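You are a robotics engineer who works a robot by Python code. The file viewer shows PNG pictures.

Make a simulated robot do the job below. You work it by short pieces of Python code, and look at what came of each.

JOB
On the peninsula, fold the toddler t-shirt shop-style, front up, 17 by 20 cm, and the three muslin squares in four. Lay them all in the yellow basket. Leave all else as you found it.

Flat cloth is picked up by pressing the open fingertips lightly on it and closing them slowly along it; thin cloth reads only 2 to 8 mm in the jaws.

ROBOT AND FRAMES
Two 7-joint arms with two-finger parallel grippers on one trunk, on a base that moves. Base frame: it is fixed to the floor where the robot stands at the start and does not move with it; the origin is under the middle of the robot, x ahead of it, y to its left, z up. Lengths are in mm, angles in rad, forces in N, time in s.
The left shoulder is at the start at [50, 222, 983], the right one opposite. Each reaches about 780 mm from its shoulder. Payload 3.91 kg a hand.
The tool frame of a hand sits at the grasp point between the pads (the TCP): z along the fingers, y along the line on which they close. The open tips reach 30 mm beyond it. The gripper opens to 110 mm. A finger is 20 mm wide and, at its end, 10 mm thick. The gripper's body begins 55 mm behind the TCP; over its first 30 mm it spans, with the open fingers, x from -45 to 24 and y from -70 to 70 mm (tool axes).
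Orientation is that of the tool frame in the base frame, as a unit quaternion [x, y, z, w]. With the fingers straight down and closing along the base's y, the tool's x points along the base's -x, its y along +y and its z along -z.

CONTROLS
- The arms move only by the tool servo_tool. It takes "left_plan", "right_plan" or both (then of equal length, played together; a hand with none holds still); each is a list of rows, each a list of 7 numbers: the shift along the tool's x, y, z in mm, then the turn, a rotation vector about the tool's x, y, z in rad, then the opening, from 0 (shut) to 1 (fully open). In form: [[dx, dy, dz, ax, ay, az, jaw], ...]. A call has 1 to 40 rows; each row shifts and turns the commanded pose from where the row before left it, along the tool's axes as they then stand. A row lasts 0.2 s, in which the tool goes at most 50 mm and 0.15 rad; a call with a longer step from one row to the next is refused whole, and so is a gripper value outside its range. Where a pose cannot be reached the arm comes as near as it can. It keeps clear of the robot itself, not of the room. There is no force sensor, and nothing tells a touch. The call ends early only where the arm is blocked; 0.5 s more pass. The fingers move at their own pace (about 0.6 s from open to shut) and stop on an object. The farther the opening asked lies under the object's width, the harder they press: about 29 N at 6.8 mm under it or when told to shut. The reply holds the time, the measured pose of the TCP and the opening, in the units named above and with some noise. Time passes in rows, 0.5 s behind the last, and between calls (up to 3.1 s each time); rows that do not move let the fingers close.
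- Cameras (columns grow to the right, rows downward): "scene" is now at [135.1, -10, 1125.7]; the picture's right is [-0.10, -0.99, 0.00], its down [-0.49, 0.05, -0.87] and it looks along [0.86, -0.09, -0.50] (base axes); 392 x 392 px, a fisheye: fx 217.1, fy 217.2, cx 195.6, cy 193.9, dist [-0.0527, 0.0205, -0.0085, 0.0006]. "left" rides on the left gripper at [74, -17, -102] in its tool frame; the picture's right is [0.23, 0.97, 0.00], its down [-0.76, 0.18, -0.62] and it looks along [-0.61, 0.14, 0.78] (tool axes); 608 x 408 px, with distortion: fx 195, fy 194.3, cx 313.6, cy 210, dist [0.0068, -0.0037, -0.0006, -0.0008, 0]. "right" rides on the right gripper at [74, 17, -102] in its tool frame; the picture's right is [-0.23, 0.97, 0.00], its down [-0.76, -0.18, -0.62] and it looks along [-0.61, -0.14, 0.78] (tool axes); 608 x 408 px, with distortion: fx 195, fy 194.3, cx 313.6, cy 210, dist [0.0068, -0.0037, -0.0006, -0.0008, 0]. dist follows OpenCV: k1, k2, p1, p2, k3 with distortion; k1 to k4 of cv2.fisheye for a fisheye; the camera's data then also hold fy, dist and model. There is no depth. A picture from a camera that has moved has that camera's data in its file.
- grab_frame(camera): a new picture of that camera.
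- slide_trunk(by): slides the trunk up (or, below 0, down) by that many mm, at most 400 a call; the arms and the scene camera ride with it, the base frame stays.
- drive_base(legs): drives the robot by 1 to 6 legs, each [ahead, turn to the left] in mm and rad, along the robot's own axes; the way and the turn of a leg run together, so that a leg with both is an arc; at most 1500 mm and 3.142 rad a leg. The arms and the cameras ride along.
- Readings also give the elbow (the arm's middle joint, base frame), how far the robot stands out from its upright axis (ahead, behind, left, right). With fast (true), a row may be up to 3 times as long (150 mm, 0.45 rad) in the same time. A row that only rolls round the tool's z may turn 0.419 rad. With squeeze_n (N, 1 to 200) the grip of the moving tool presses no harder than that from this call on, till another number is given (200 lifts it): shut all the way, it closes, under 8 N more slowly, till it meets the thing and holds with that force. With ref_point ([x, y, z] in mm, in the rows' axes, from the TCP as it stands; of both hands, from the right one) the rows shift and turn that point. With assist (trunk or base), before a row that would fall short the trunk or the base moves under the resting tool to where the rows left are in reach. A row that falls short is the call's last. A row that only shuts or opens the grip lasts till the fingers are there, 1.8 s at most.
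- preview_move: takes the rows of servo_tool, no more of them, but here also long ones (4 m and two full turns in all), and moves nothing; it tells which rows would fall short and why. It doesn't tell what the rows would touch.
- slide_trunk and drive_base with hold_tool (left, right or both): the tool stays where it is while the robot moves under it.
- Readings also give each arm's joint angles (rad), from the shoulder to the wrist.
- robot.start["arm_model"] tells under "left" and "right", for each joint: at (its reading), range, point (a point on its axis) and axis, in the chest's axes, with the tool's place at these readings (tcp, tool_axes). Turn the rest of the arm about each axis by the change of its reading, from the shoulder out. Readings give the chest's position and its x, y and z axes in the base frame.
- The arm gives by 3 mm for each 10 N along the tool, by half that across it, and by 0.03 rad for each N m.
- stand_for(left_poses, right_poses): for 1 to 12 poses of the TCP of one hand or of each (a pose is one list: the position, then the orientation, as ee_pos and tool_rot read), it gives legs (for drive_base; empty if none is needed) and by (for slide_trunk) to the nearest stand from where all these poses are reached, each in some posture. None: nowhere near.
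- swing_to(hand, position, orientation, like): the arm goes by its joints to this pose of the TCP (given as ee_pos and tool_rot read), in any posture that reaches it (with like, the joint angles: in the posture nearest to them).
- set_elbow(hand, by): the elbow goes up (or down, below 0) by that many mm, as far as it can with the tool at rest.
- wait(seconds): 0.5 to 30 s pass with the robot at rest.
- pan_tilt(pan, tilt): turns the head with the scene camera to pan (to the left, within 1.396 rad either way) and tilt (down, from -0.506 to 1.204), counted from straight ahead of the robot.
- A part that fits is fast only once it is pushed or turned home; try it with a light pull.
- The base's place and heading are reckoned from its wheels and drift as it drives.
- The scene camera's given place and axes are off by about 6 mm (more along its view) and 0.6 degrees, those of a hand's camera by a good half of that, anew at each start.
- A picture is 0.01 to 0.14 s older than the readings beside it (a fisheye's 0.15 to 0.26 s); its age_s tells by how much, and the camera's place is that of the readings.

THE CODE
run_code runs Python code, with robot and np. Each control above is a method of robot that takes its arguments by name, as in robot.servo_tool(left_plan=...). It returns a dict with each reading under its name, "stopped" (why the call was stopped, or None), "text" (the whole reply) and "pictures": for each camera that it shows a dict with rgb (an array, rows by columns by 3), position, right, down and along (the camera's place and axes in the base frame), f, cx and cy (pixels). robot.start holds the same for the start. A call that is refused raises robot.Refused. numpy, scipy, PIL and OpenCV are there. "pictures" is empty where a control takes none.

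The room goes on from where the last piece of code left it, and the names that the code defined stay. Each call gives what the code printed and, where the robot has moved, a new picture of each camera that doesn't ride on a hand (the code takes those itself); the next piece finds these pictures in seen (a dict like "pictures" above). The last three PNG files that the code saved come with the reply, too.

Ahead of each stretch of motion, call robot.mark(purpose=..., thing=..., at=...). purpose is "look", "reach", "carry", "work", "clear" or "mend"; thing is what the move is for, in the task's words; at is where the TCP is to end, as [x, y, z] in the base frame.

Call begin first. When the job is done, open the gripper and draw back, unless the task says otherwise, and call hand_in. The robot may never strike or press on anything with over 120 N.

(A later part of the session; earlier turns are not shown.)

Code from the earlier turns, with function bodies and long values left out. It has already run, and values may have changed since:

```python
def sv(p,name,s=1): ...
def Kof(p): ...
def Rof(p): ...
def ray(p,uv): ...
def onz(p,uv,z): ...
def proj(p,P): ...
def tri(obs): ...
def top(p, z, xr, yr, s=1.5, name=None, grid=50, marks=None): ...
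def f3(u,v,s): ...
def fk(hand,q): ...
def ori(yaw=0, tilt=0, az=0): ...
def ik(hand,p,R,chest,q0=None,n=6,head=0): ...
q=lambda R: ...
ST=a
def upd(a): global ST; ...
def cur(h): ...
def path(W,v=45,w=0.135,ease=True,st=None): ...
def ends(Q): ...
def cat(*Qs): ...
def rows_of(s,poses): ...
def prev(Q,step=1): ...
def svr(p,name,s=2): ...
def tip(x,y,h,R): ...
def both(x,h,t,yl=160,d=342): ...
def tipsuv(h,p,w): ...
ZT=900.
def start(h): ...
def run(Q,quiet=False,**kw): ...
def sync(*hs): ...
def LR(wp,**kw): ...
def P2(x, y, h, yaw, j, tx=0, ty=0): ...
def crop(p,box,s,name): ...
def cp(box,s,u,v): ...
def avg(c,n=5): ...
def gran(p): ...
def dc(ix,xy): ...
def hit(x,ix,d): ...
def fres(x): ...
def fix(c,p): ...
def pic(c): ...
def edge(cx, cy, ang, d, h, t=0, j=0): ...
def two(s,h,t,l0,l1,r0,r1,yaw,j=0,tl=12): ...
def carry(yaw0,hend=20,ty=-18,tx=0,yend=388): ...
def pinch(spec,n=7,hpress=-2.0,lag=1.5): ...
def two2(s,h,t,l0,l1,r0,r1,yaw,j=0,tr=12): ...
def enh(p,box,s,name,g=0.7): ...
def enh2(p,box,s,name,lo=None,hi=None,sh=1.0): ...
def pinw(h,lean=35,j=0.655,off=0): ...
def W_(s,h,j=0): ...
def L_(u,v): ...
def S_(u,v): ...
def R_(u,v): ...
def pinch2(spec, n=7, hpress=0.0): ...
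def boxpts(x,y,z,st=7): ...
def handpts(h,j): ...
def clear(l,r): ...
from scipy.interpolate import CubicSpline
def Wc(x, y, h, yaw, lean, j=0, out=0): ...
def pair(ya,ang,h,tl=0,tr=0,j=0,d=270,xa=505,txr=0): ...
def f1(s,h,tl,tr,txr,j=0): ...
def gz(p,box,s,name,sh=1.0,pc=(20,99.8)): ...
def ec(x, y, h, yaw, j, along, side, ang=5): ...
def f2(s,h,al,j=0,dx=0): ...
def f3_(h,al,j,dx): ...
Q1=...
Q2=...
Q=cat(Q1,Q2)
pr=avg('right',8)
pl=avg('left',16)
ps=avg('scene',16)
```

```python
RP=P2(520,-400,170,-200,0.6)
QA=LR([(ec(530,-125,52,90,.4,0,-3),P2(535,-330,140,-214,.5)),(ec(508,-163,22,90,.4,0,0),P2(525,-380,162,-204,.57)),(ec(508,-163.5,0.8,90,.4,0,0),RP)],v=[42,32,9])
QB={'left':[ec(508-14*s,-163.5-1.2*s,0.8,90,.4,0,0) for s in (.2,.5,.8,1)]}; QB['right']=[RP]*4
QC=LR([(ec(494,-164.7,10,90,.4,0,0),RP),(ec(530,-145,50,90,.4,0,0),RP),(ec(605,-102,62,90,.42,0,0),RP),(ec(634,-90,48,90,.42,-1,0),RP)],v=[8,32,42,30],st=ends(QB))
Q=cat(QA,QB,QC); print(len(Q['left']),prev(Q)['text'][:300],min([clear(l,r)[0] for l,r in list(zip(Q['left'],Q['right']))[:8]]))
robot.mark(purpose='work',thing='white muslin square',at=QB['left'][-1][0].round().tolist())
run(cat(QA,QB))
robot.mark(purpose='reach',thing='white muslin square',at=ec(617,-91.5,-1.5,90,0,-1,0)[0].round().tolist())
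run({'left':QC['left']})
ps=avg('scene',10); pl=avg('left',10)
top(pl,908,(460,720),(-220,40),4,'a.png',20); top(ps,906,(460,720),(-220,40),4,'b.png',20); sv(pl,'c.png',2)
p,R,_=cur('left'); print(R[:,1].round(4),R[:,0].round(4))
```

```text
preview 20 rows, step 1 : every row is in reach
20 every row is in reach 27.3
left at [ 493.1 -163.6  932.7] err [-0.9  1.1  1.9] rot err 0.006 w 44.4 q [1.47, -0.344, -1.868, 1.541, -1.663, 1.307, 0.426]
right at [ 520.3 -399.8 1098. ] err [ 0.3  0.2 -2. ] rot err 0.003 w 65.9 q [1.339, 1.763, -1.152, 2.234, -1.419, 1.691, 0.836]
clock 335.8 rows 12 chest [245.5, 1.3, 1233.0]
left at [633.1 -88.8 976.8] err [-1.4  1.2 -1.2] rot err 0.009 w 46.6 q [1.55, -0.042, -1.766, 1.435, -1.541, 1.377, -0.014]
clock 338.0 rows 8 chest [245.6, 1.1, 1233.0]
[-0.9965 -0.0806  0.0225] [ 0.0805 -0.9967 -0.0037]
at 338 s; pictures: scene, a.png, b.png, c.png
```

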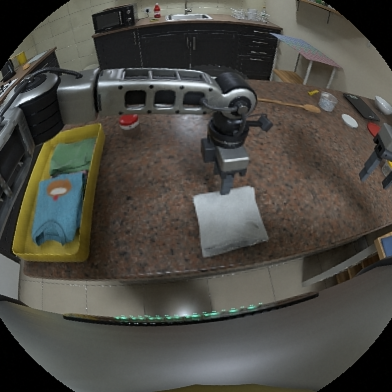

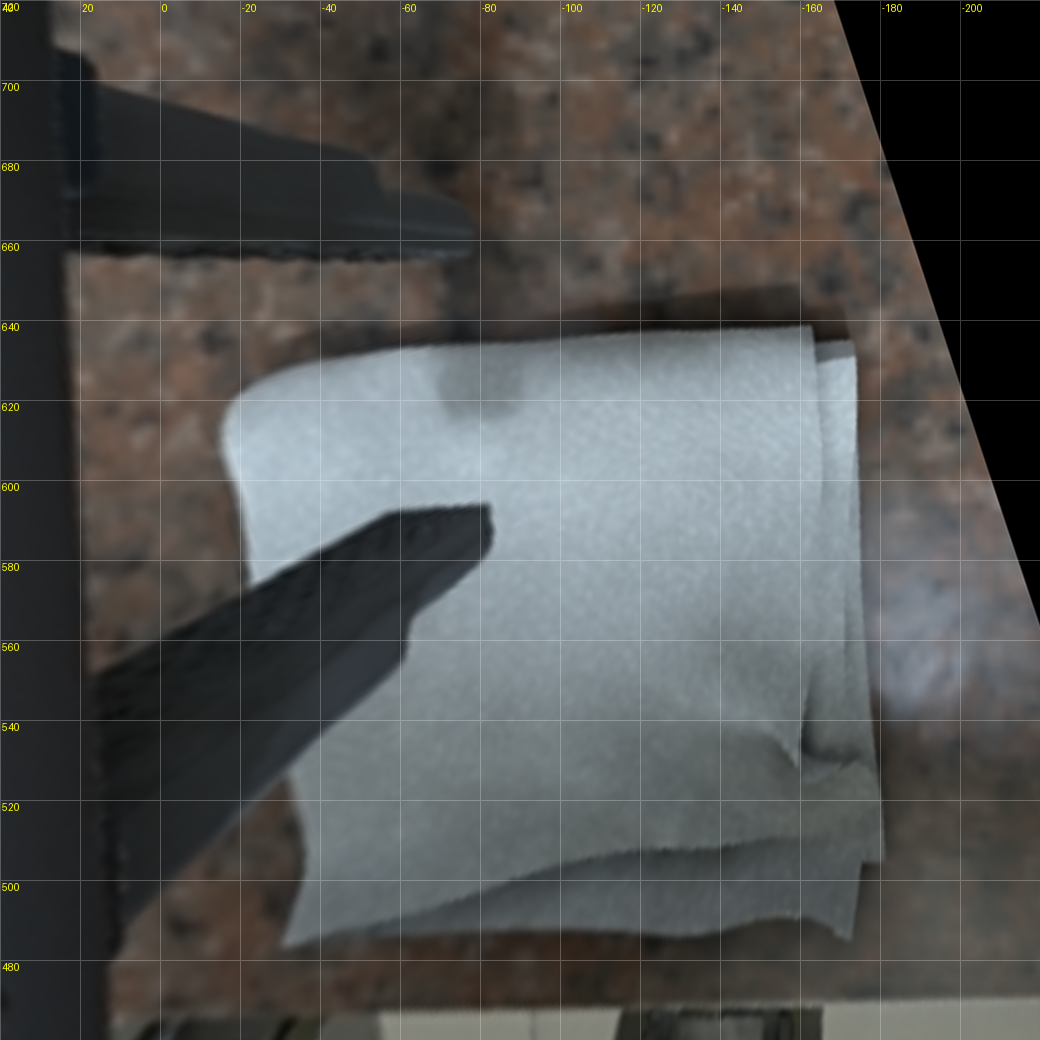

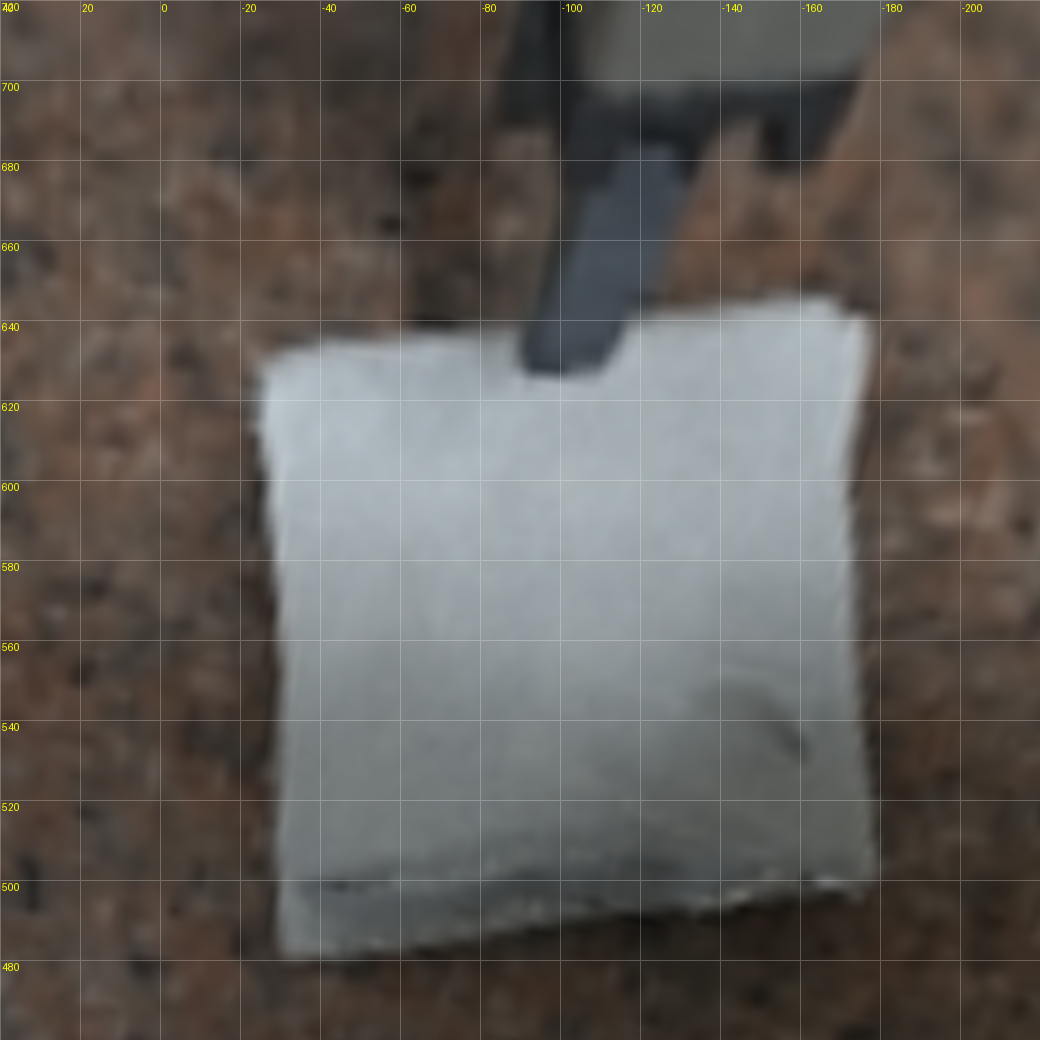

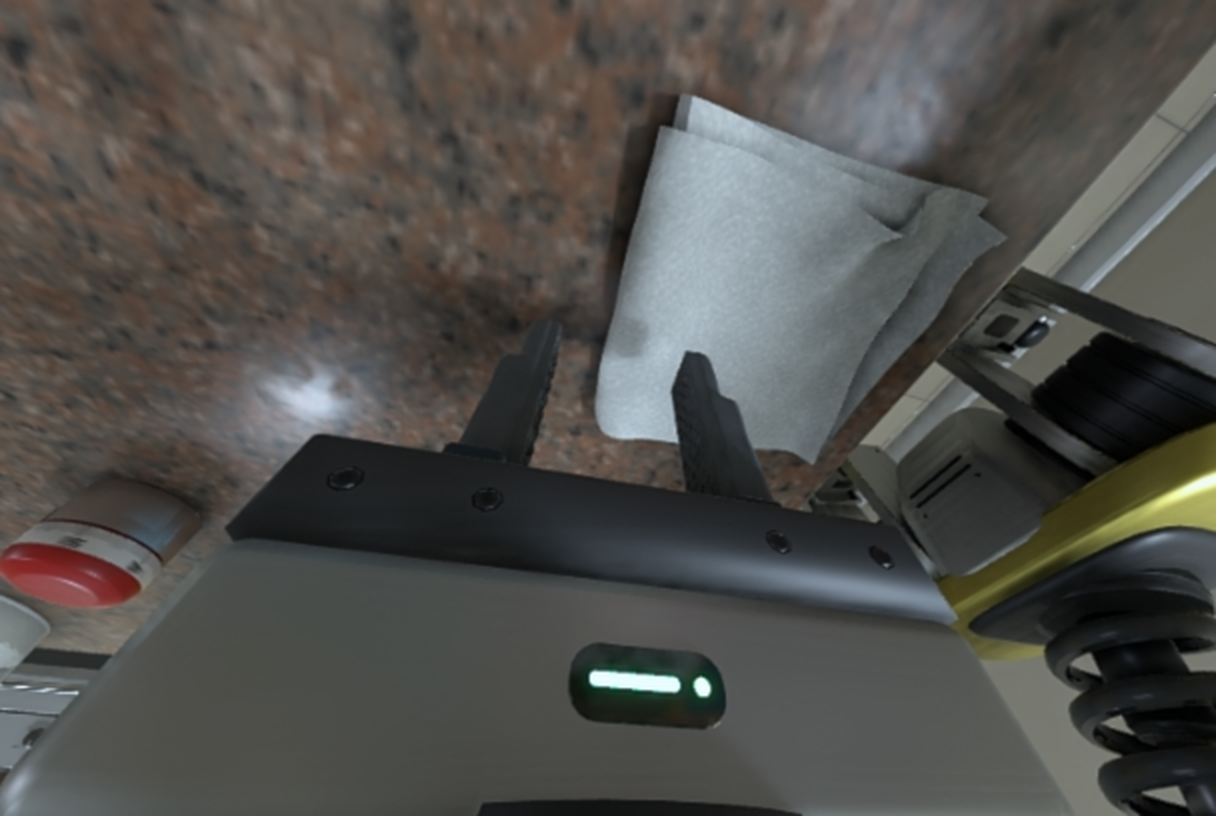

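```python
QA=path({'left':[ec(624.5,-96,30,88.5,.42,-.5,0),ec(624.5,-96,-0.8,88.5,.42,-.5,0)]},v=[20,10],ease=False)
n=8; QP={'left':[]}
for i in range(1,n+3):
    s=min(1,i/n); sj=float(np.clip((i-0.4)/n,0,1)); e=.25*(i%2)
    QP['left'].append(ec(624.5-20*s,-96-1.2*s,-0.8-e,88.5,.42*(1-sj),-.5-1.5*s**2,0))
QL=path({'left':[ec(603,-97.3,16,88.5,0,-5,0),ec(612,-96.5,36,89,0,-14,0)]},v=[10,15],st=ends(QP))
Q=cat(QA,QP,QL); print(len(Q['left']),prev(Q)['text'][:100]); run(Q)
ps=avg('scene',10); pl=avg('left',10); pr=avg('right',8)
top(pl,908,(460,720),(-220,40),4,'a.png',20); enh(pl,(270,20,520,245),5,'b.png',1.0); sv(pr,'c.png',2)
```

```text
preview 20 rows, step 1 : every row is in reach
20 every row is in reach
left at [617.8 -94.7 964.5] err [-1.4  1.2 -0.6] rot err 0.013 w 3.3 q [1.457, -0.063, -1.714, 1.292, -1.389, 1.44, -0.173]
clock 347.3 rows 20 chest [245.7, 1.2, 1233.0]
at 347 s; pictures: scene, a.png, b.png, c.png
```

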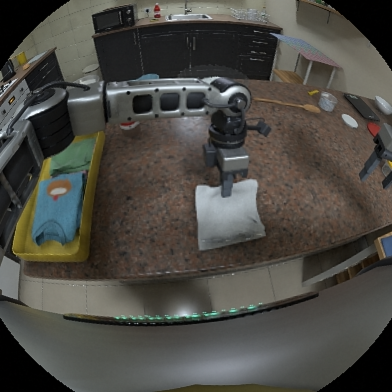

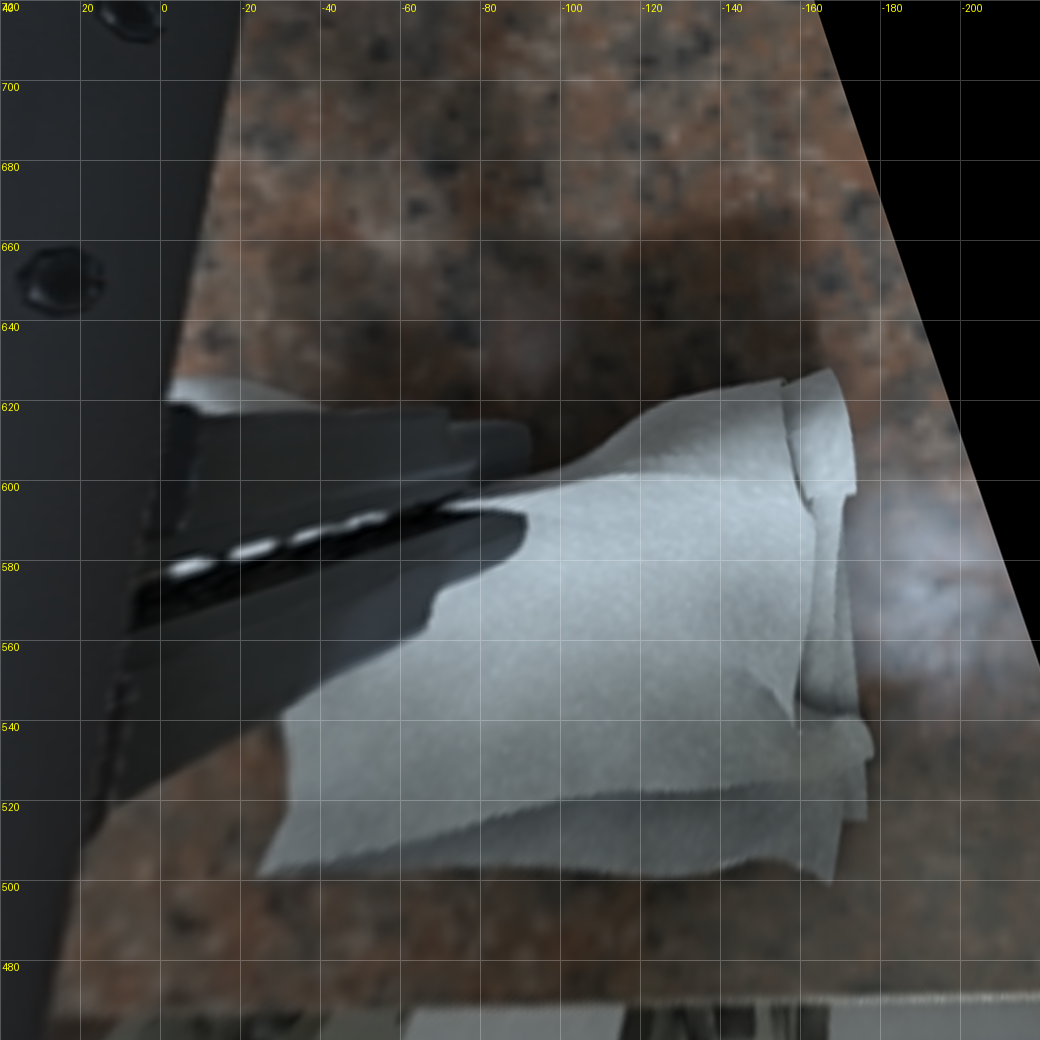

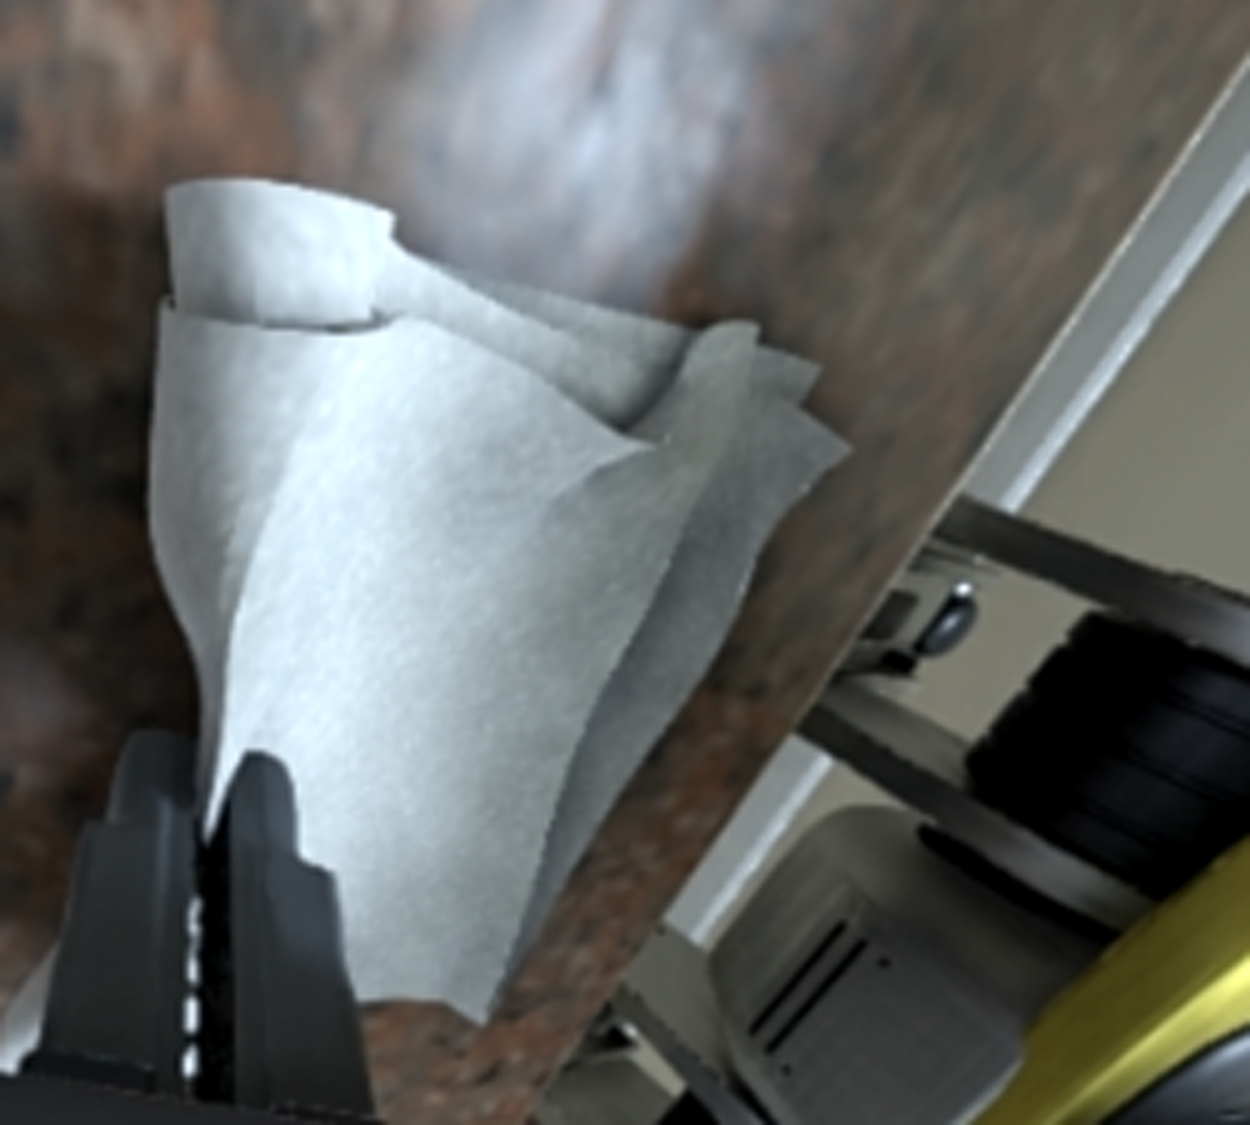

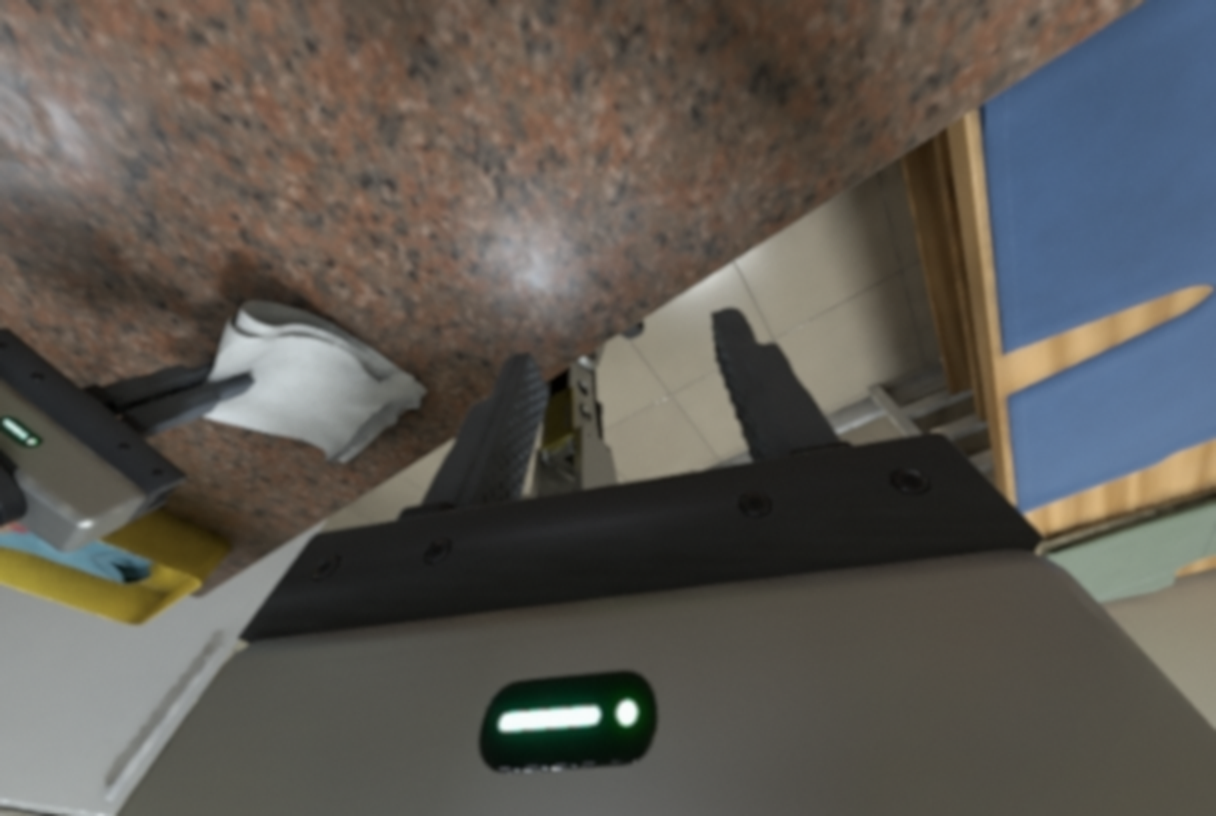

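```python
K=np.array([(612,-96.5),(668,-86),(722,-52),(760,8),(776,78),(783,155),(795,232),(806,295),(809,343),(806,372)],float)
sK=np.r_[0,np.cumsum(np.linalg.norm(np.diff(K,axis=0),axis=1))]; cs=CubicSpline(sK,K)
S=np.arange(0,sK[-1],1.0); th=np.radians(4.); TH=[]
for s in S:
    v=cs(s,1); TH.append(th); th+=np.sin(np.arctan2(v[1],v[0])-th)/72.
TH=np.degrees(TH)+90; YW=[TH[min(int(s),len(S)-1)] for s in sK]; print(np.round(YW,1))
YW[-3:]=[174,178,180]
H=[36,35,35,36,48,76,88,86,72,50]; LE=[14,12,10,10,13,14,14,14,16,18]; OU=[0,2,4,5,4,3,3,3,3,3]
WP=[Wc(K[i,0],K[i,1],H[i],YW[i],LE[i],0,OU[i]) for i in range(1,len(K))]
Q1=path({'left':WP},v=[32,34,34,34,32,30,28,24,18],w=0.146); print(len(Q1['left']),prev(Q1)['text'][:300])
robot.mark(purpose='carry',thing='white muslin square',at=Q1['left'][-1][0].round().tolist())
run(Q1)
pl=avg('left',8); ps=avg('scene',8)
enh(pl,(250,40,500,250),5,'a.png',1.0); top(pl,930,(680,920),(200,470),4,'b.png',50); top(ps,930,(480,940),(150,480),2.5,'c.png',50)
```

```text
[ 94.   98.1 112.9 135.3 155.8 168.3 170.  170.1 173.3 177.6]
preview 22 rows, step 1 : every row is in reach
22 every row is in reach
left at [804.6 381.4 977.2] err [ 0.   0.6 -1.4] rot err 0.009 w 3.3 q [1.436, 0.824, -1.6, 0.86, -1.258, 1.367, -0.024]
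clock 352.1 rows 22 chest [245.6, 1.2, 1232.8]
at 352 s; pictures: scene, a.png, b.png, c.png
```

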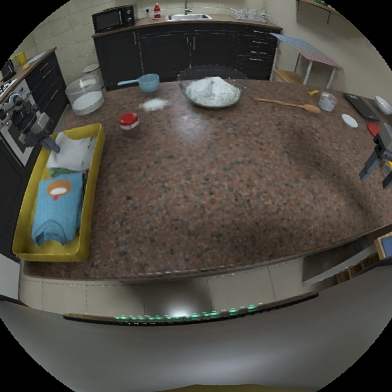

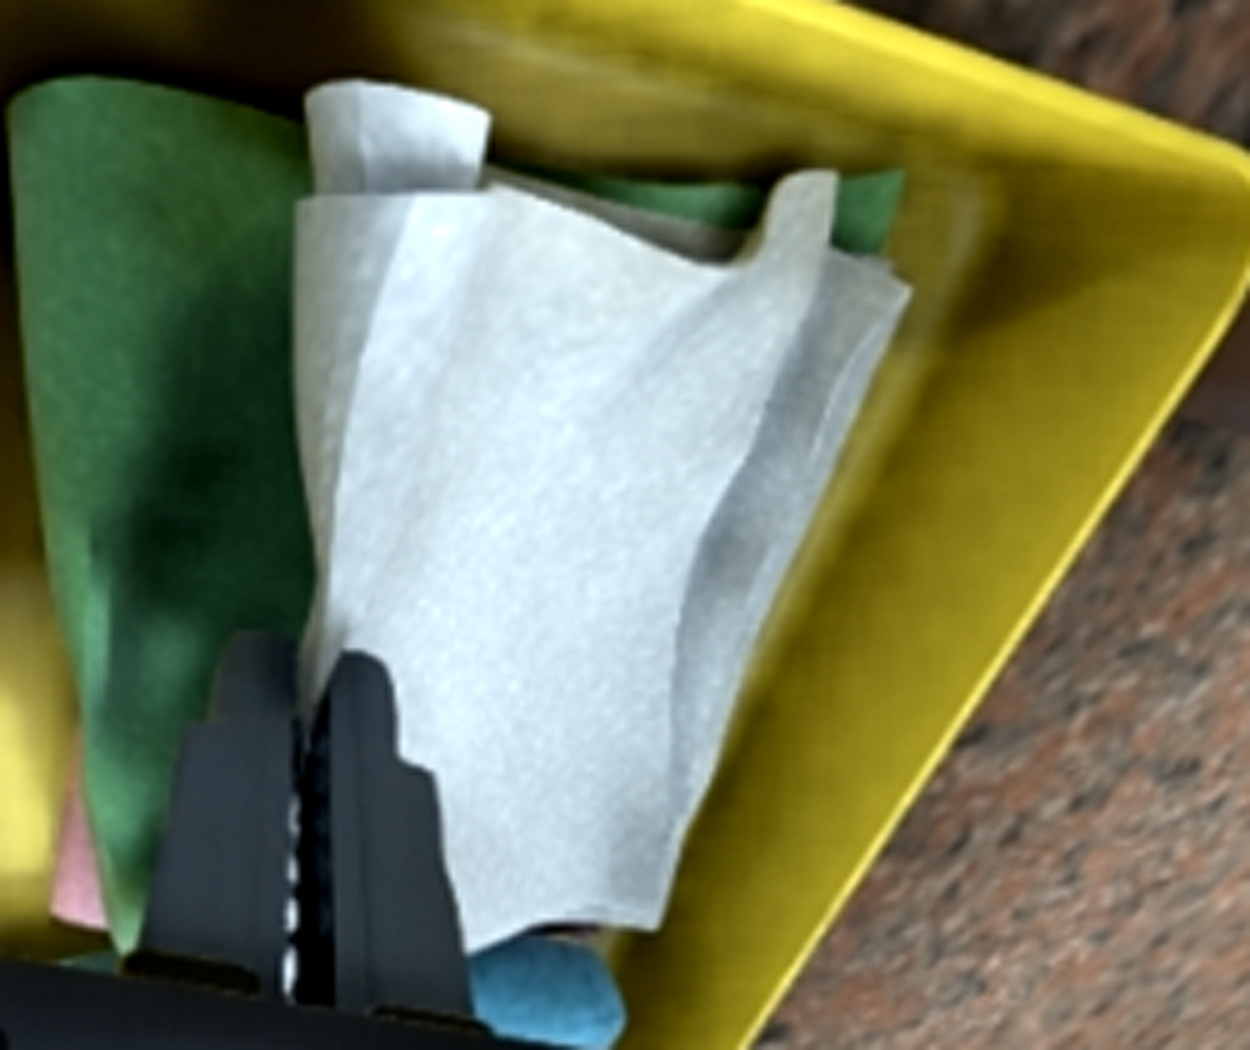

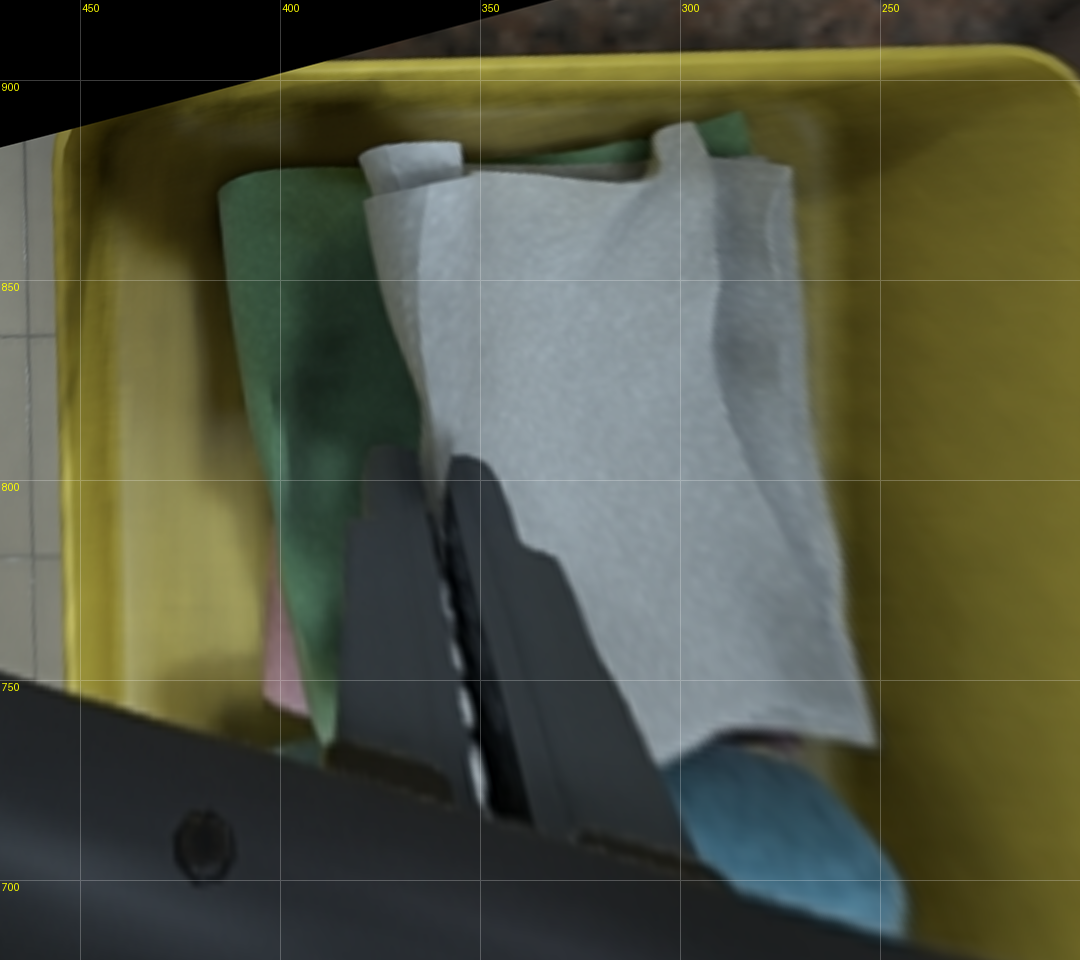

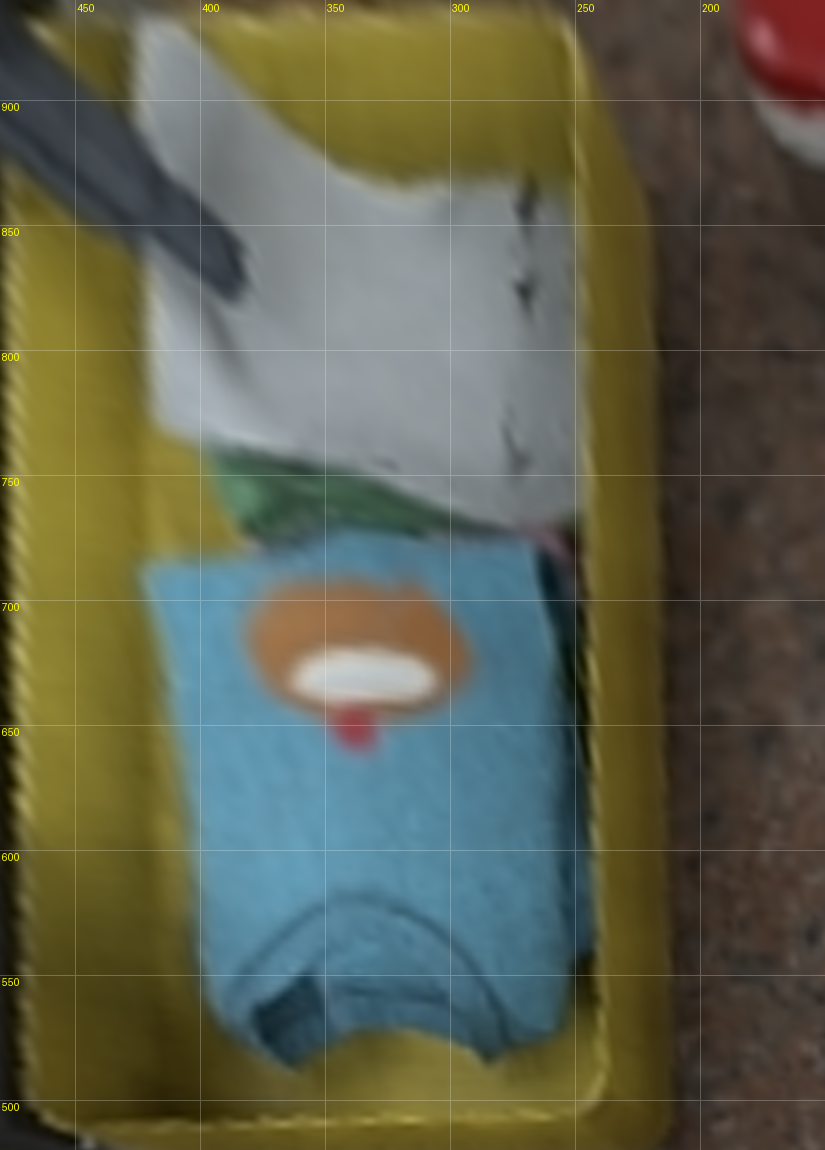

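```python
import inspect
pl=avg('left',3); ps=avg('scene',3)
sv(pl,'l.png',2)
sv(ps,'s.png',2)
print(ST)
```

```text
{'stopped': None, 'text': "clock: 352.1\nleft_ee_pos: [804.6, 381.4, 977.2]\nleft_tool_rot: [0.989, -0.005, 0.022, 0.146]\nleft_width: 3.3\nleft_joint angles: [1.436, 0.824, -1.6, 0.86, -1.258, 1.367, -0.024]\nleft_elbow: [511.0, 428.0, 1203.0]\nright_ee_pos: [520.4, -399.9, 1098.0]\nright_tool_rot: [0.985, -0.173, 0.001, -0.001]\nright_width: 65.9\nright_joint angles: [1.339, 1.763, -1.152, 2.234, -1.417, 1.691, 0.836]\nright_elbow: [259.0, -517.0, 1250.0]\nleft joints allow a turn about the tool's z of: [2.967, -3.142]\ntrunk travel left (down, up): [-475.0, 7.0]\nrobot x, y, heading: [243.5, 2.9, -0.005]\nstands out: [650.0, 290.0, 490.0, 580.0]\nchest position: [245.6, 1.2, 1232.8]\nchest axes: [[1.0, -0.0018, 0.0], [0.0018, 1.0, -0.0001], [0.0, 0.0001, 1.0]]\nhead pan, tilt: [-0.099, 1.0]", 'clock': 352.1, 'left_ee_pos': [804.6, 381.4, 977.2], 'left_tool_rot': [0.989, -0.005, 0.022, 0.146], 'left_width': 3.3, 'left_joint angles': [1.436, 0.824, -1.6, 0.86, -1.258, 1.367, -0.024], 'left_elbow': [511.0, 428.0, 1203.0], 'right_ee_pos': [520.4, -399.9, 1098.0], 'right_tool_rot': [0.985, -0.173, 0.001, -0.001], 'right_width': 65.9, 'right_joint angles': [1.339, 1.763, -1.152, 2.234, -1.417, 1.691, 0.836], 'right_elbow': [259.0, -517.0, 1250.0], "left joints allow a turn about the tool's z of": [2.967, -3.142], 'trunk travel left (down, up)': [-475.0, 7.0], 'robot x, y, heading': [243.5, 2.9, -0.005], 'stands out': [650.0, 290.0, 490.0, 580.0], 'chest position': [245.6, 1.2, 1232.8], 'chest axes': [[1.0, -0.0018, 0.0], [0.0018, 1.0, -0.0001], [0.0, 0.0001, 1.0]], 'head pan, tilt': [-0.099, 1.0], 'pictures': {}}
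at 352 s; pictures: l.png, s.png
```

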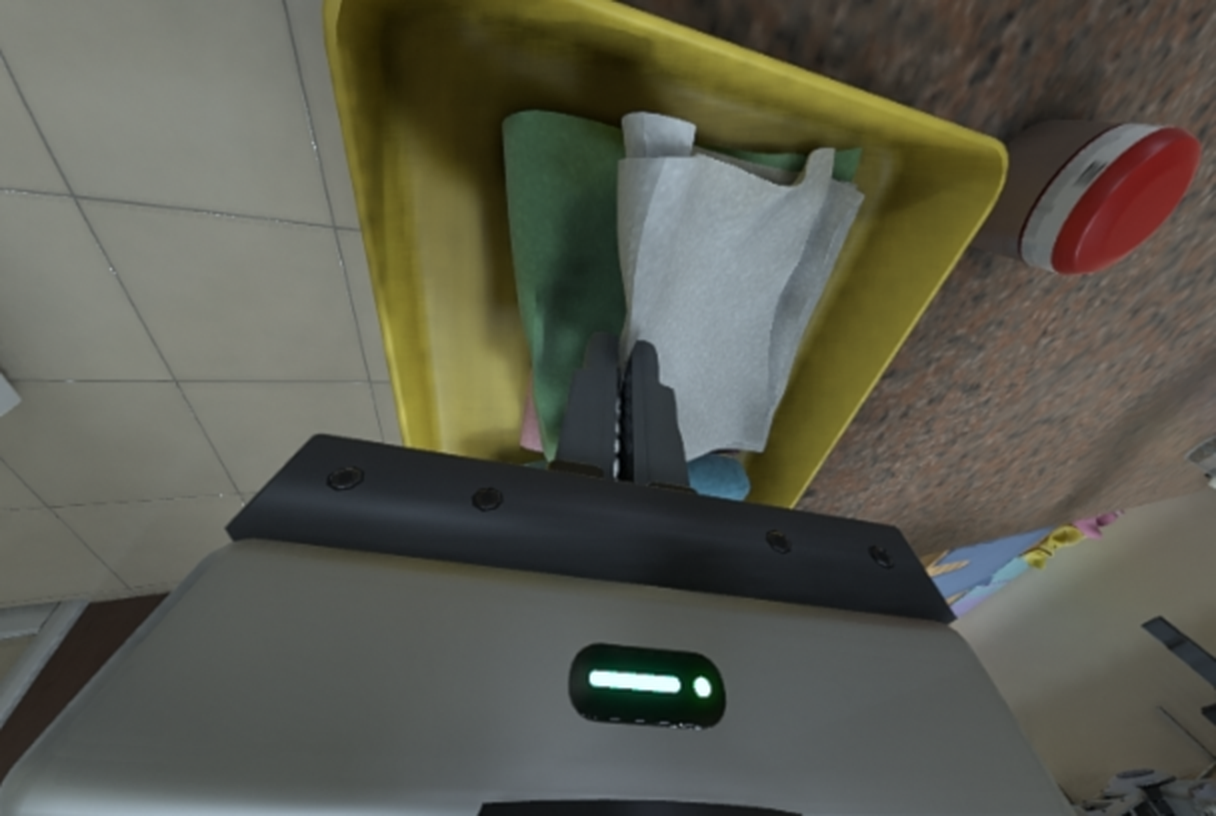

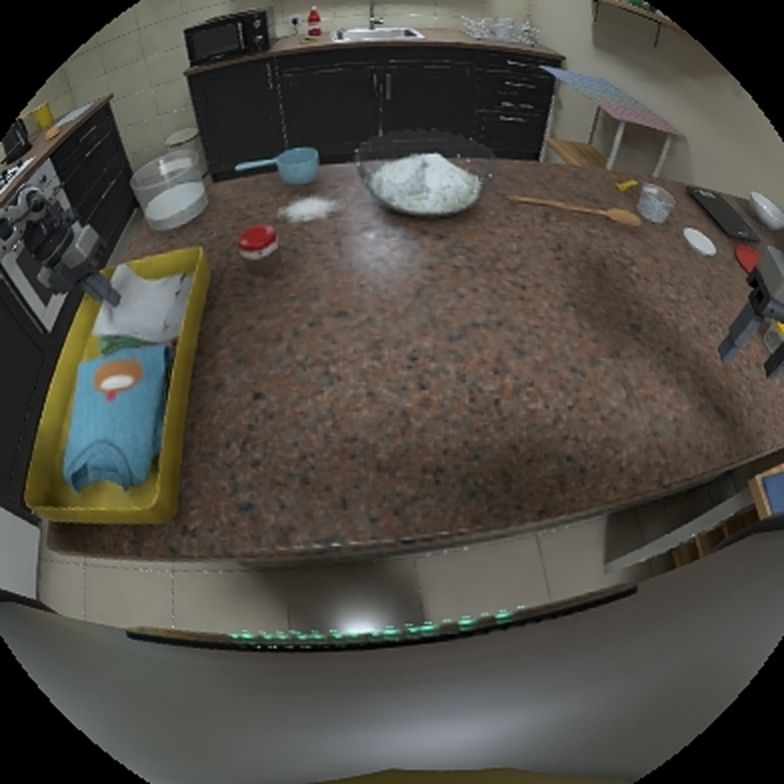

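```python
enh(pl,(230,40,450,260),4,'l.png',0.8)
top(pl,ZT+35,(700,920),(220,460),3,'t.png',grid=20)
Q=path({'left':[Wc(806,384,41,180,18,0,3),Wc(806,394,39,180,18,0.17,3),Wc(806,412,38,180,15,0.17,3),Wc(804,413,60,180,13,0.17,3),Wc(790,385,120,172,6,0.25,3)]},v=[9,4,10,20,40])
prev(Q)
for q in Q['left']:
    print((q[0]+q[1][:,2]*30).round(1), round(q[2],2))
```

```text
preview 10 rows, step 1 : every row is in reach
[806.  376.4 946.2] 0.0
[806.  383.1 941.3] 0.0
[806.  387.3 940.1] 0.05
[806.  390.5 939.4] 0.12
[806.  395.7 938.9] 0.17
[806.  408.7 938.2] 0.17
[805.5 412.4 943.9] 0.17
[802.5 412.1 969. ] 0.19
[ 794.8  396.2 1001.9] 0.23
[ 790.  385. 1020.] 0.25
at 352 s; pictures: scene, l.png, t.png
```

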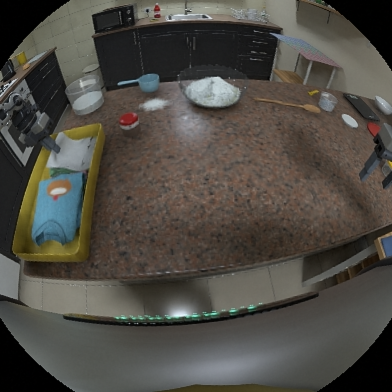

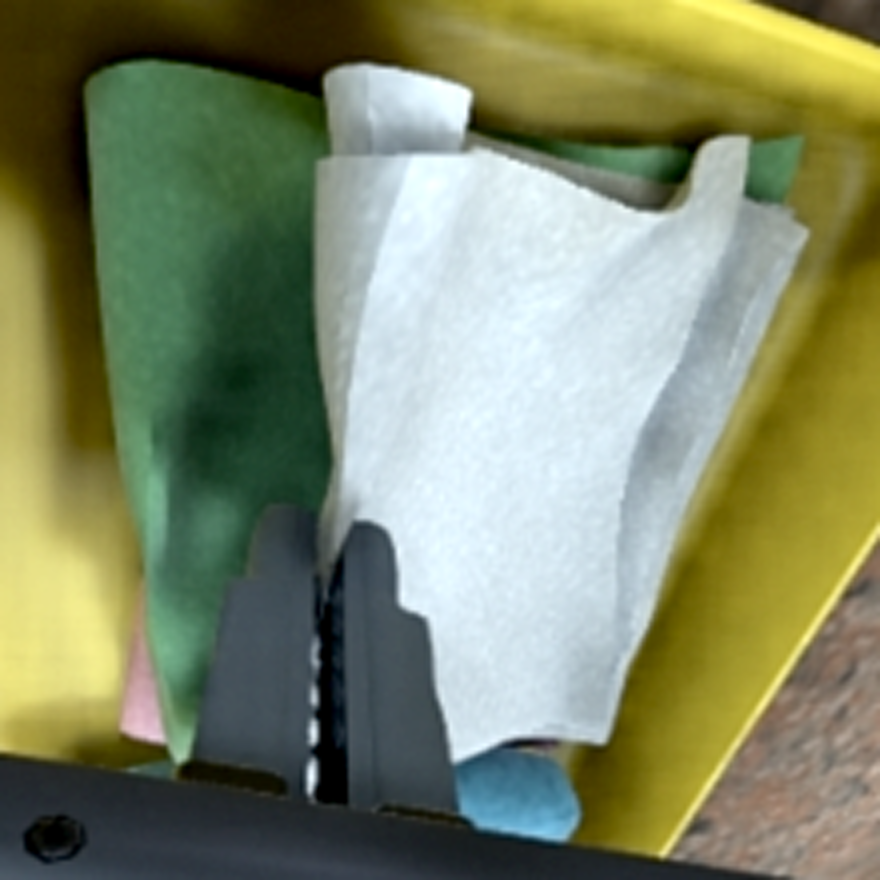

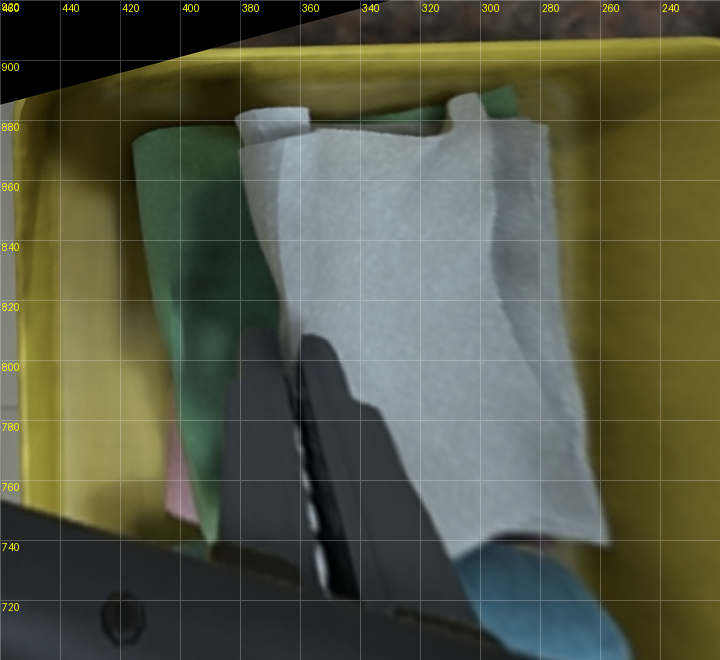

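```python
robot.mark(purpose='carry',thing='white muslin square',at=[float(v) for v in Wc(806,384,41,180,18,0,3)[0]])
Q=path({'left':[Wc(806,384,41,180,18,0,3)]},v=[8])
run(Q,quiet=True)
robot.mark(purpose='clear',thing='white muslin square',at=[float(v) for v in Wc(790,385,120,172,6,0.25,3)[0]])
Q=path({'left':[Wc(806,393,39,180,18,0.17,3),Wc(806,410,38,180,15,0.17,3),Wc(804,412,60,180,13,0.17,3),Wc(790,385,120,172,6,0.25,3)]},v=[3.5,9,18,40])
run(Q)
pl=avg('left',3); ps=avg('scene',3)
sv(pl,'l.png',2)
top(pl,ZT+35,(680,920),(210,460),3,'t.png',grid=20)
top(ps,ZT+35,(460,920),(200,470),2,'ts.png',grid=20)
```

```text
left at [ 790.1  388.4 1048.4] err [ 1.1  0.8 -1.5] rot err 0.007 w 27.4 q [1.658, 0.894, -1.71, 1.1, -1.414, 1.482, 0.049]
clock 356.0 rows 9 chest [245.7, 1.1, 1232.6]
at 356 s; pictures: scene, l.png, t.png, ts.png
```

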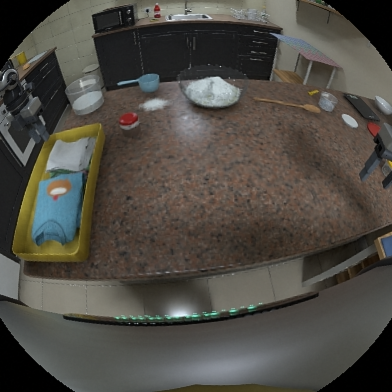

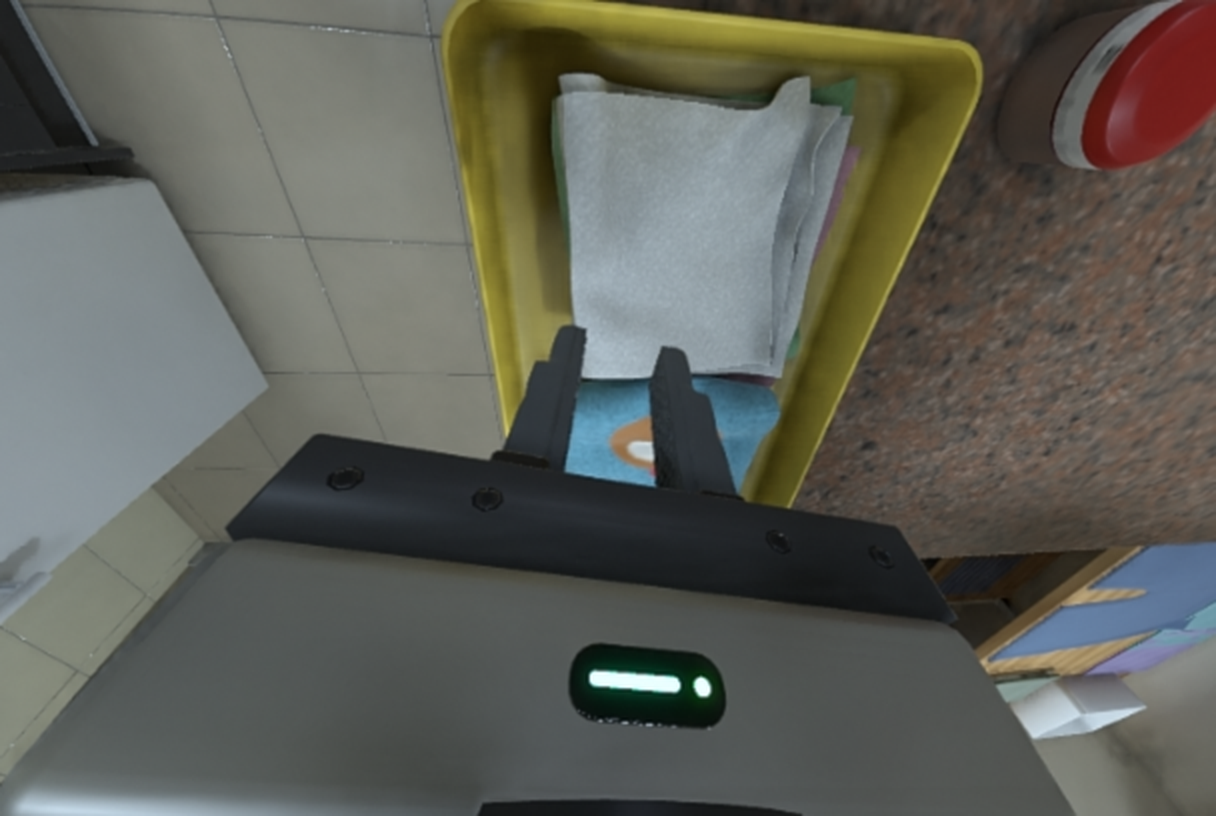

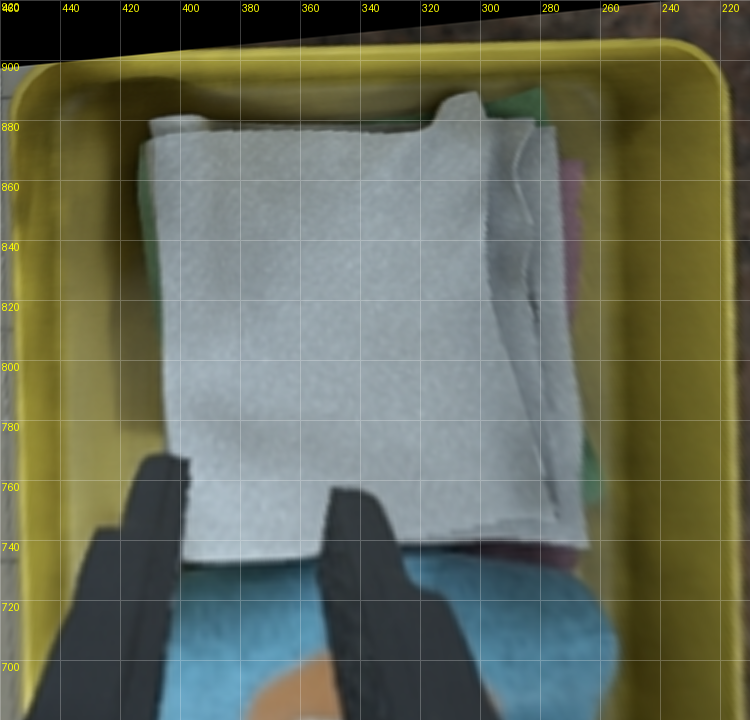

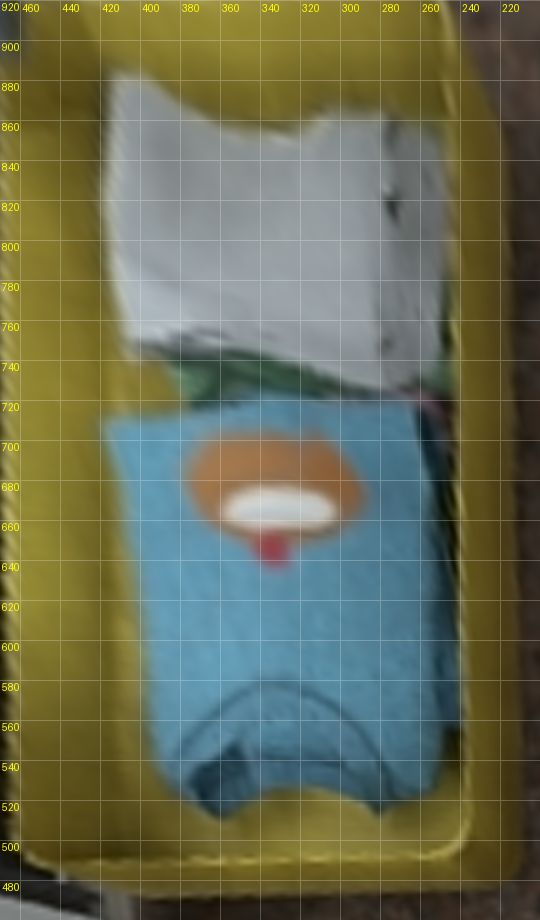

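```python
pl2=avg('left',8); ps2=avg('scene',8)
enh(pl2,(260,20,450,210),5,'l.png',0.9)
enh(ps2,(30,115,115,200),11,'s.png',0.9)
print(pl2['position'],ps2['position'])
```

```text
[ 863.8009004   398.29278664 1156.42115853] [ 3.57303282e+02 -4.03455191e-01  1.33560129e+03]
at 356 s; pictures: l.png, s.png
```

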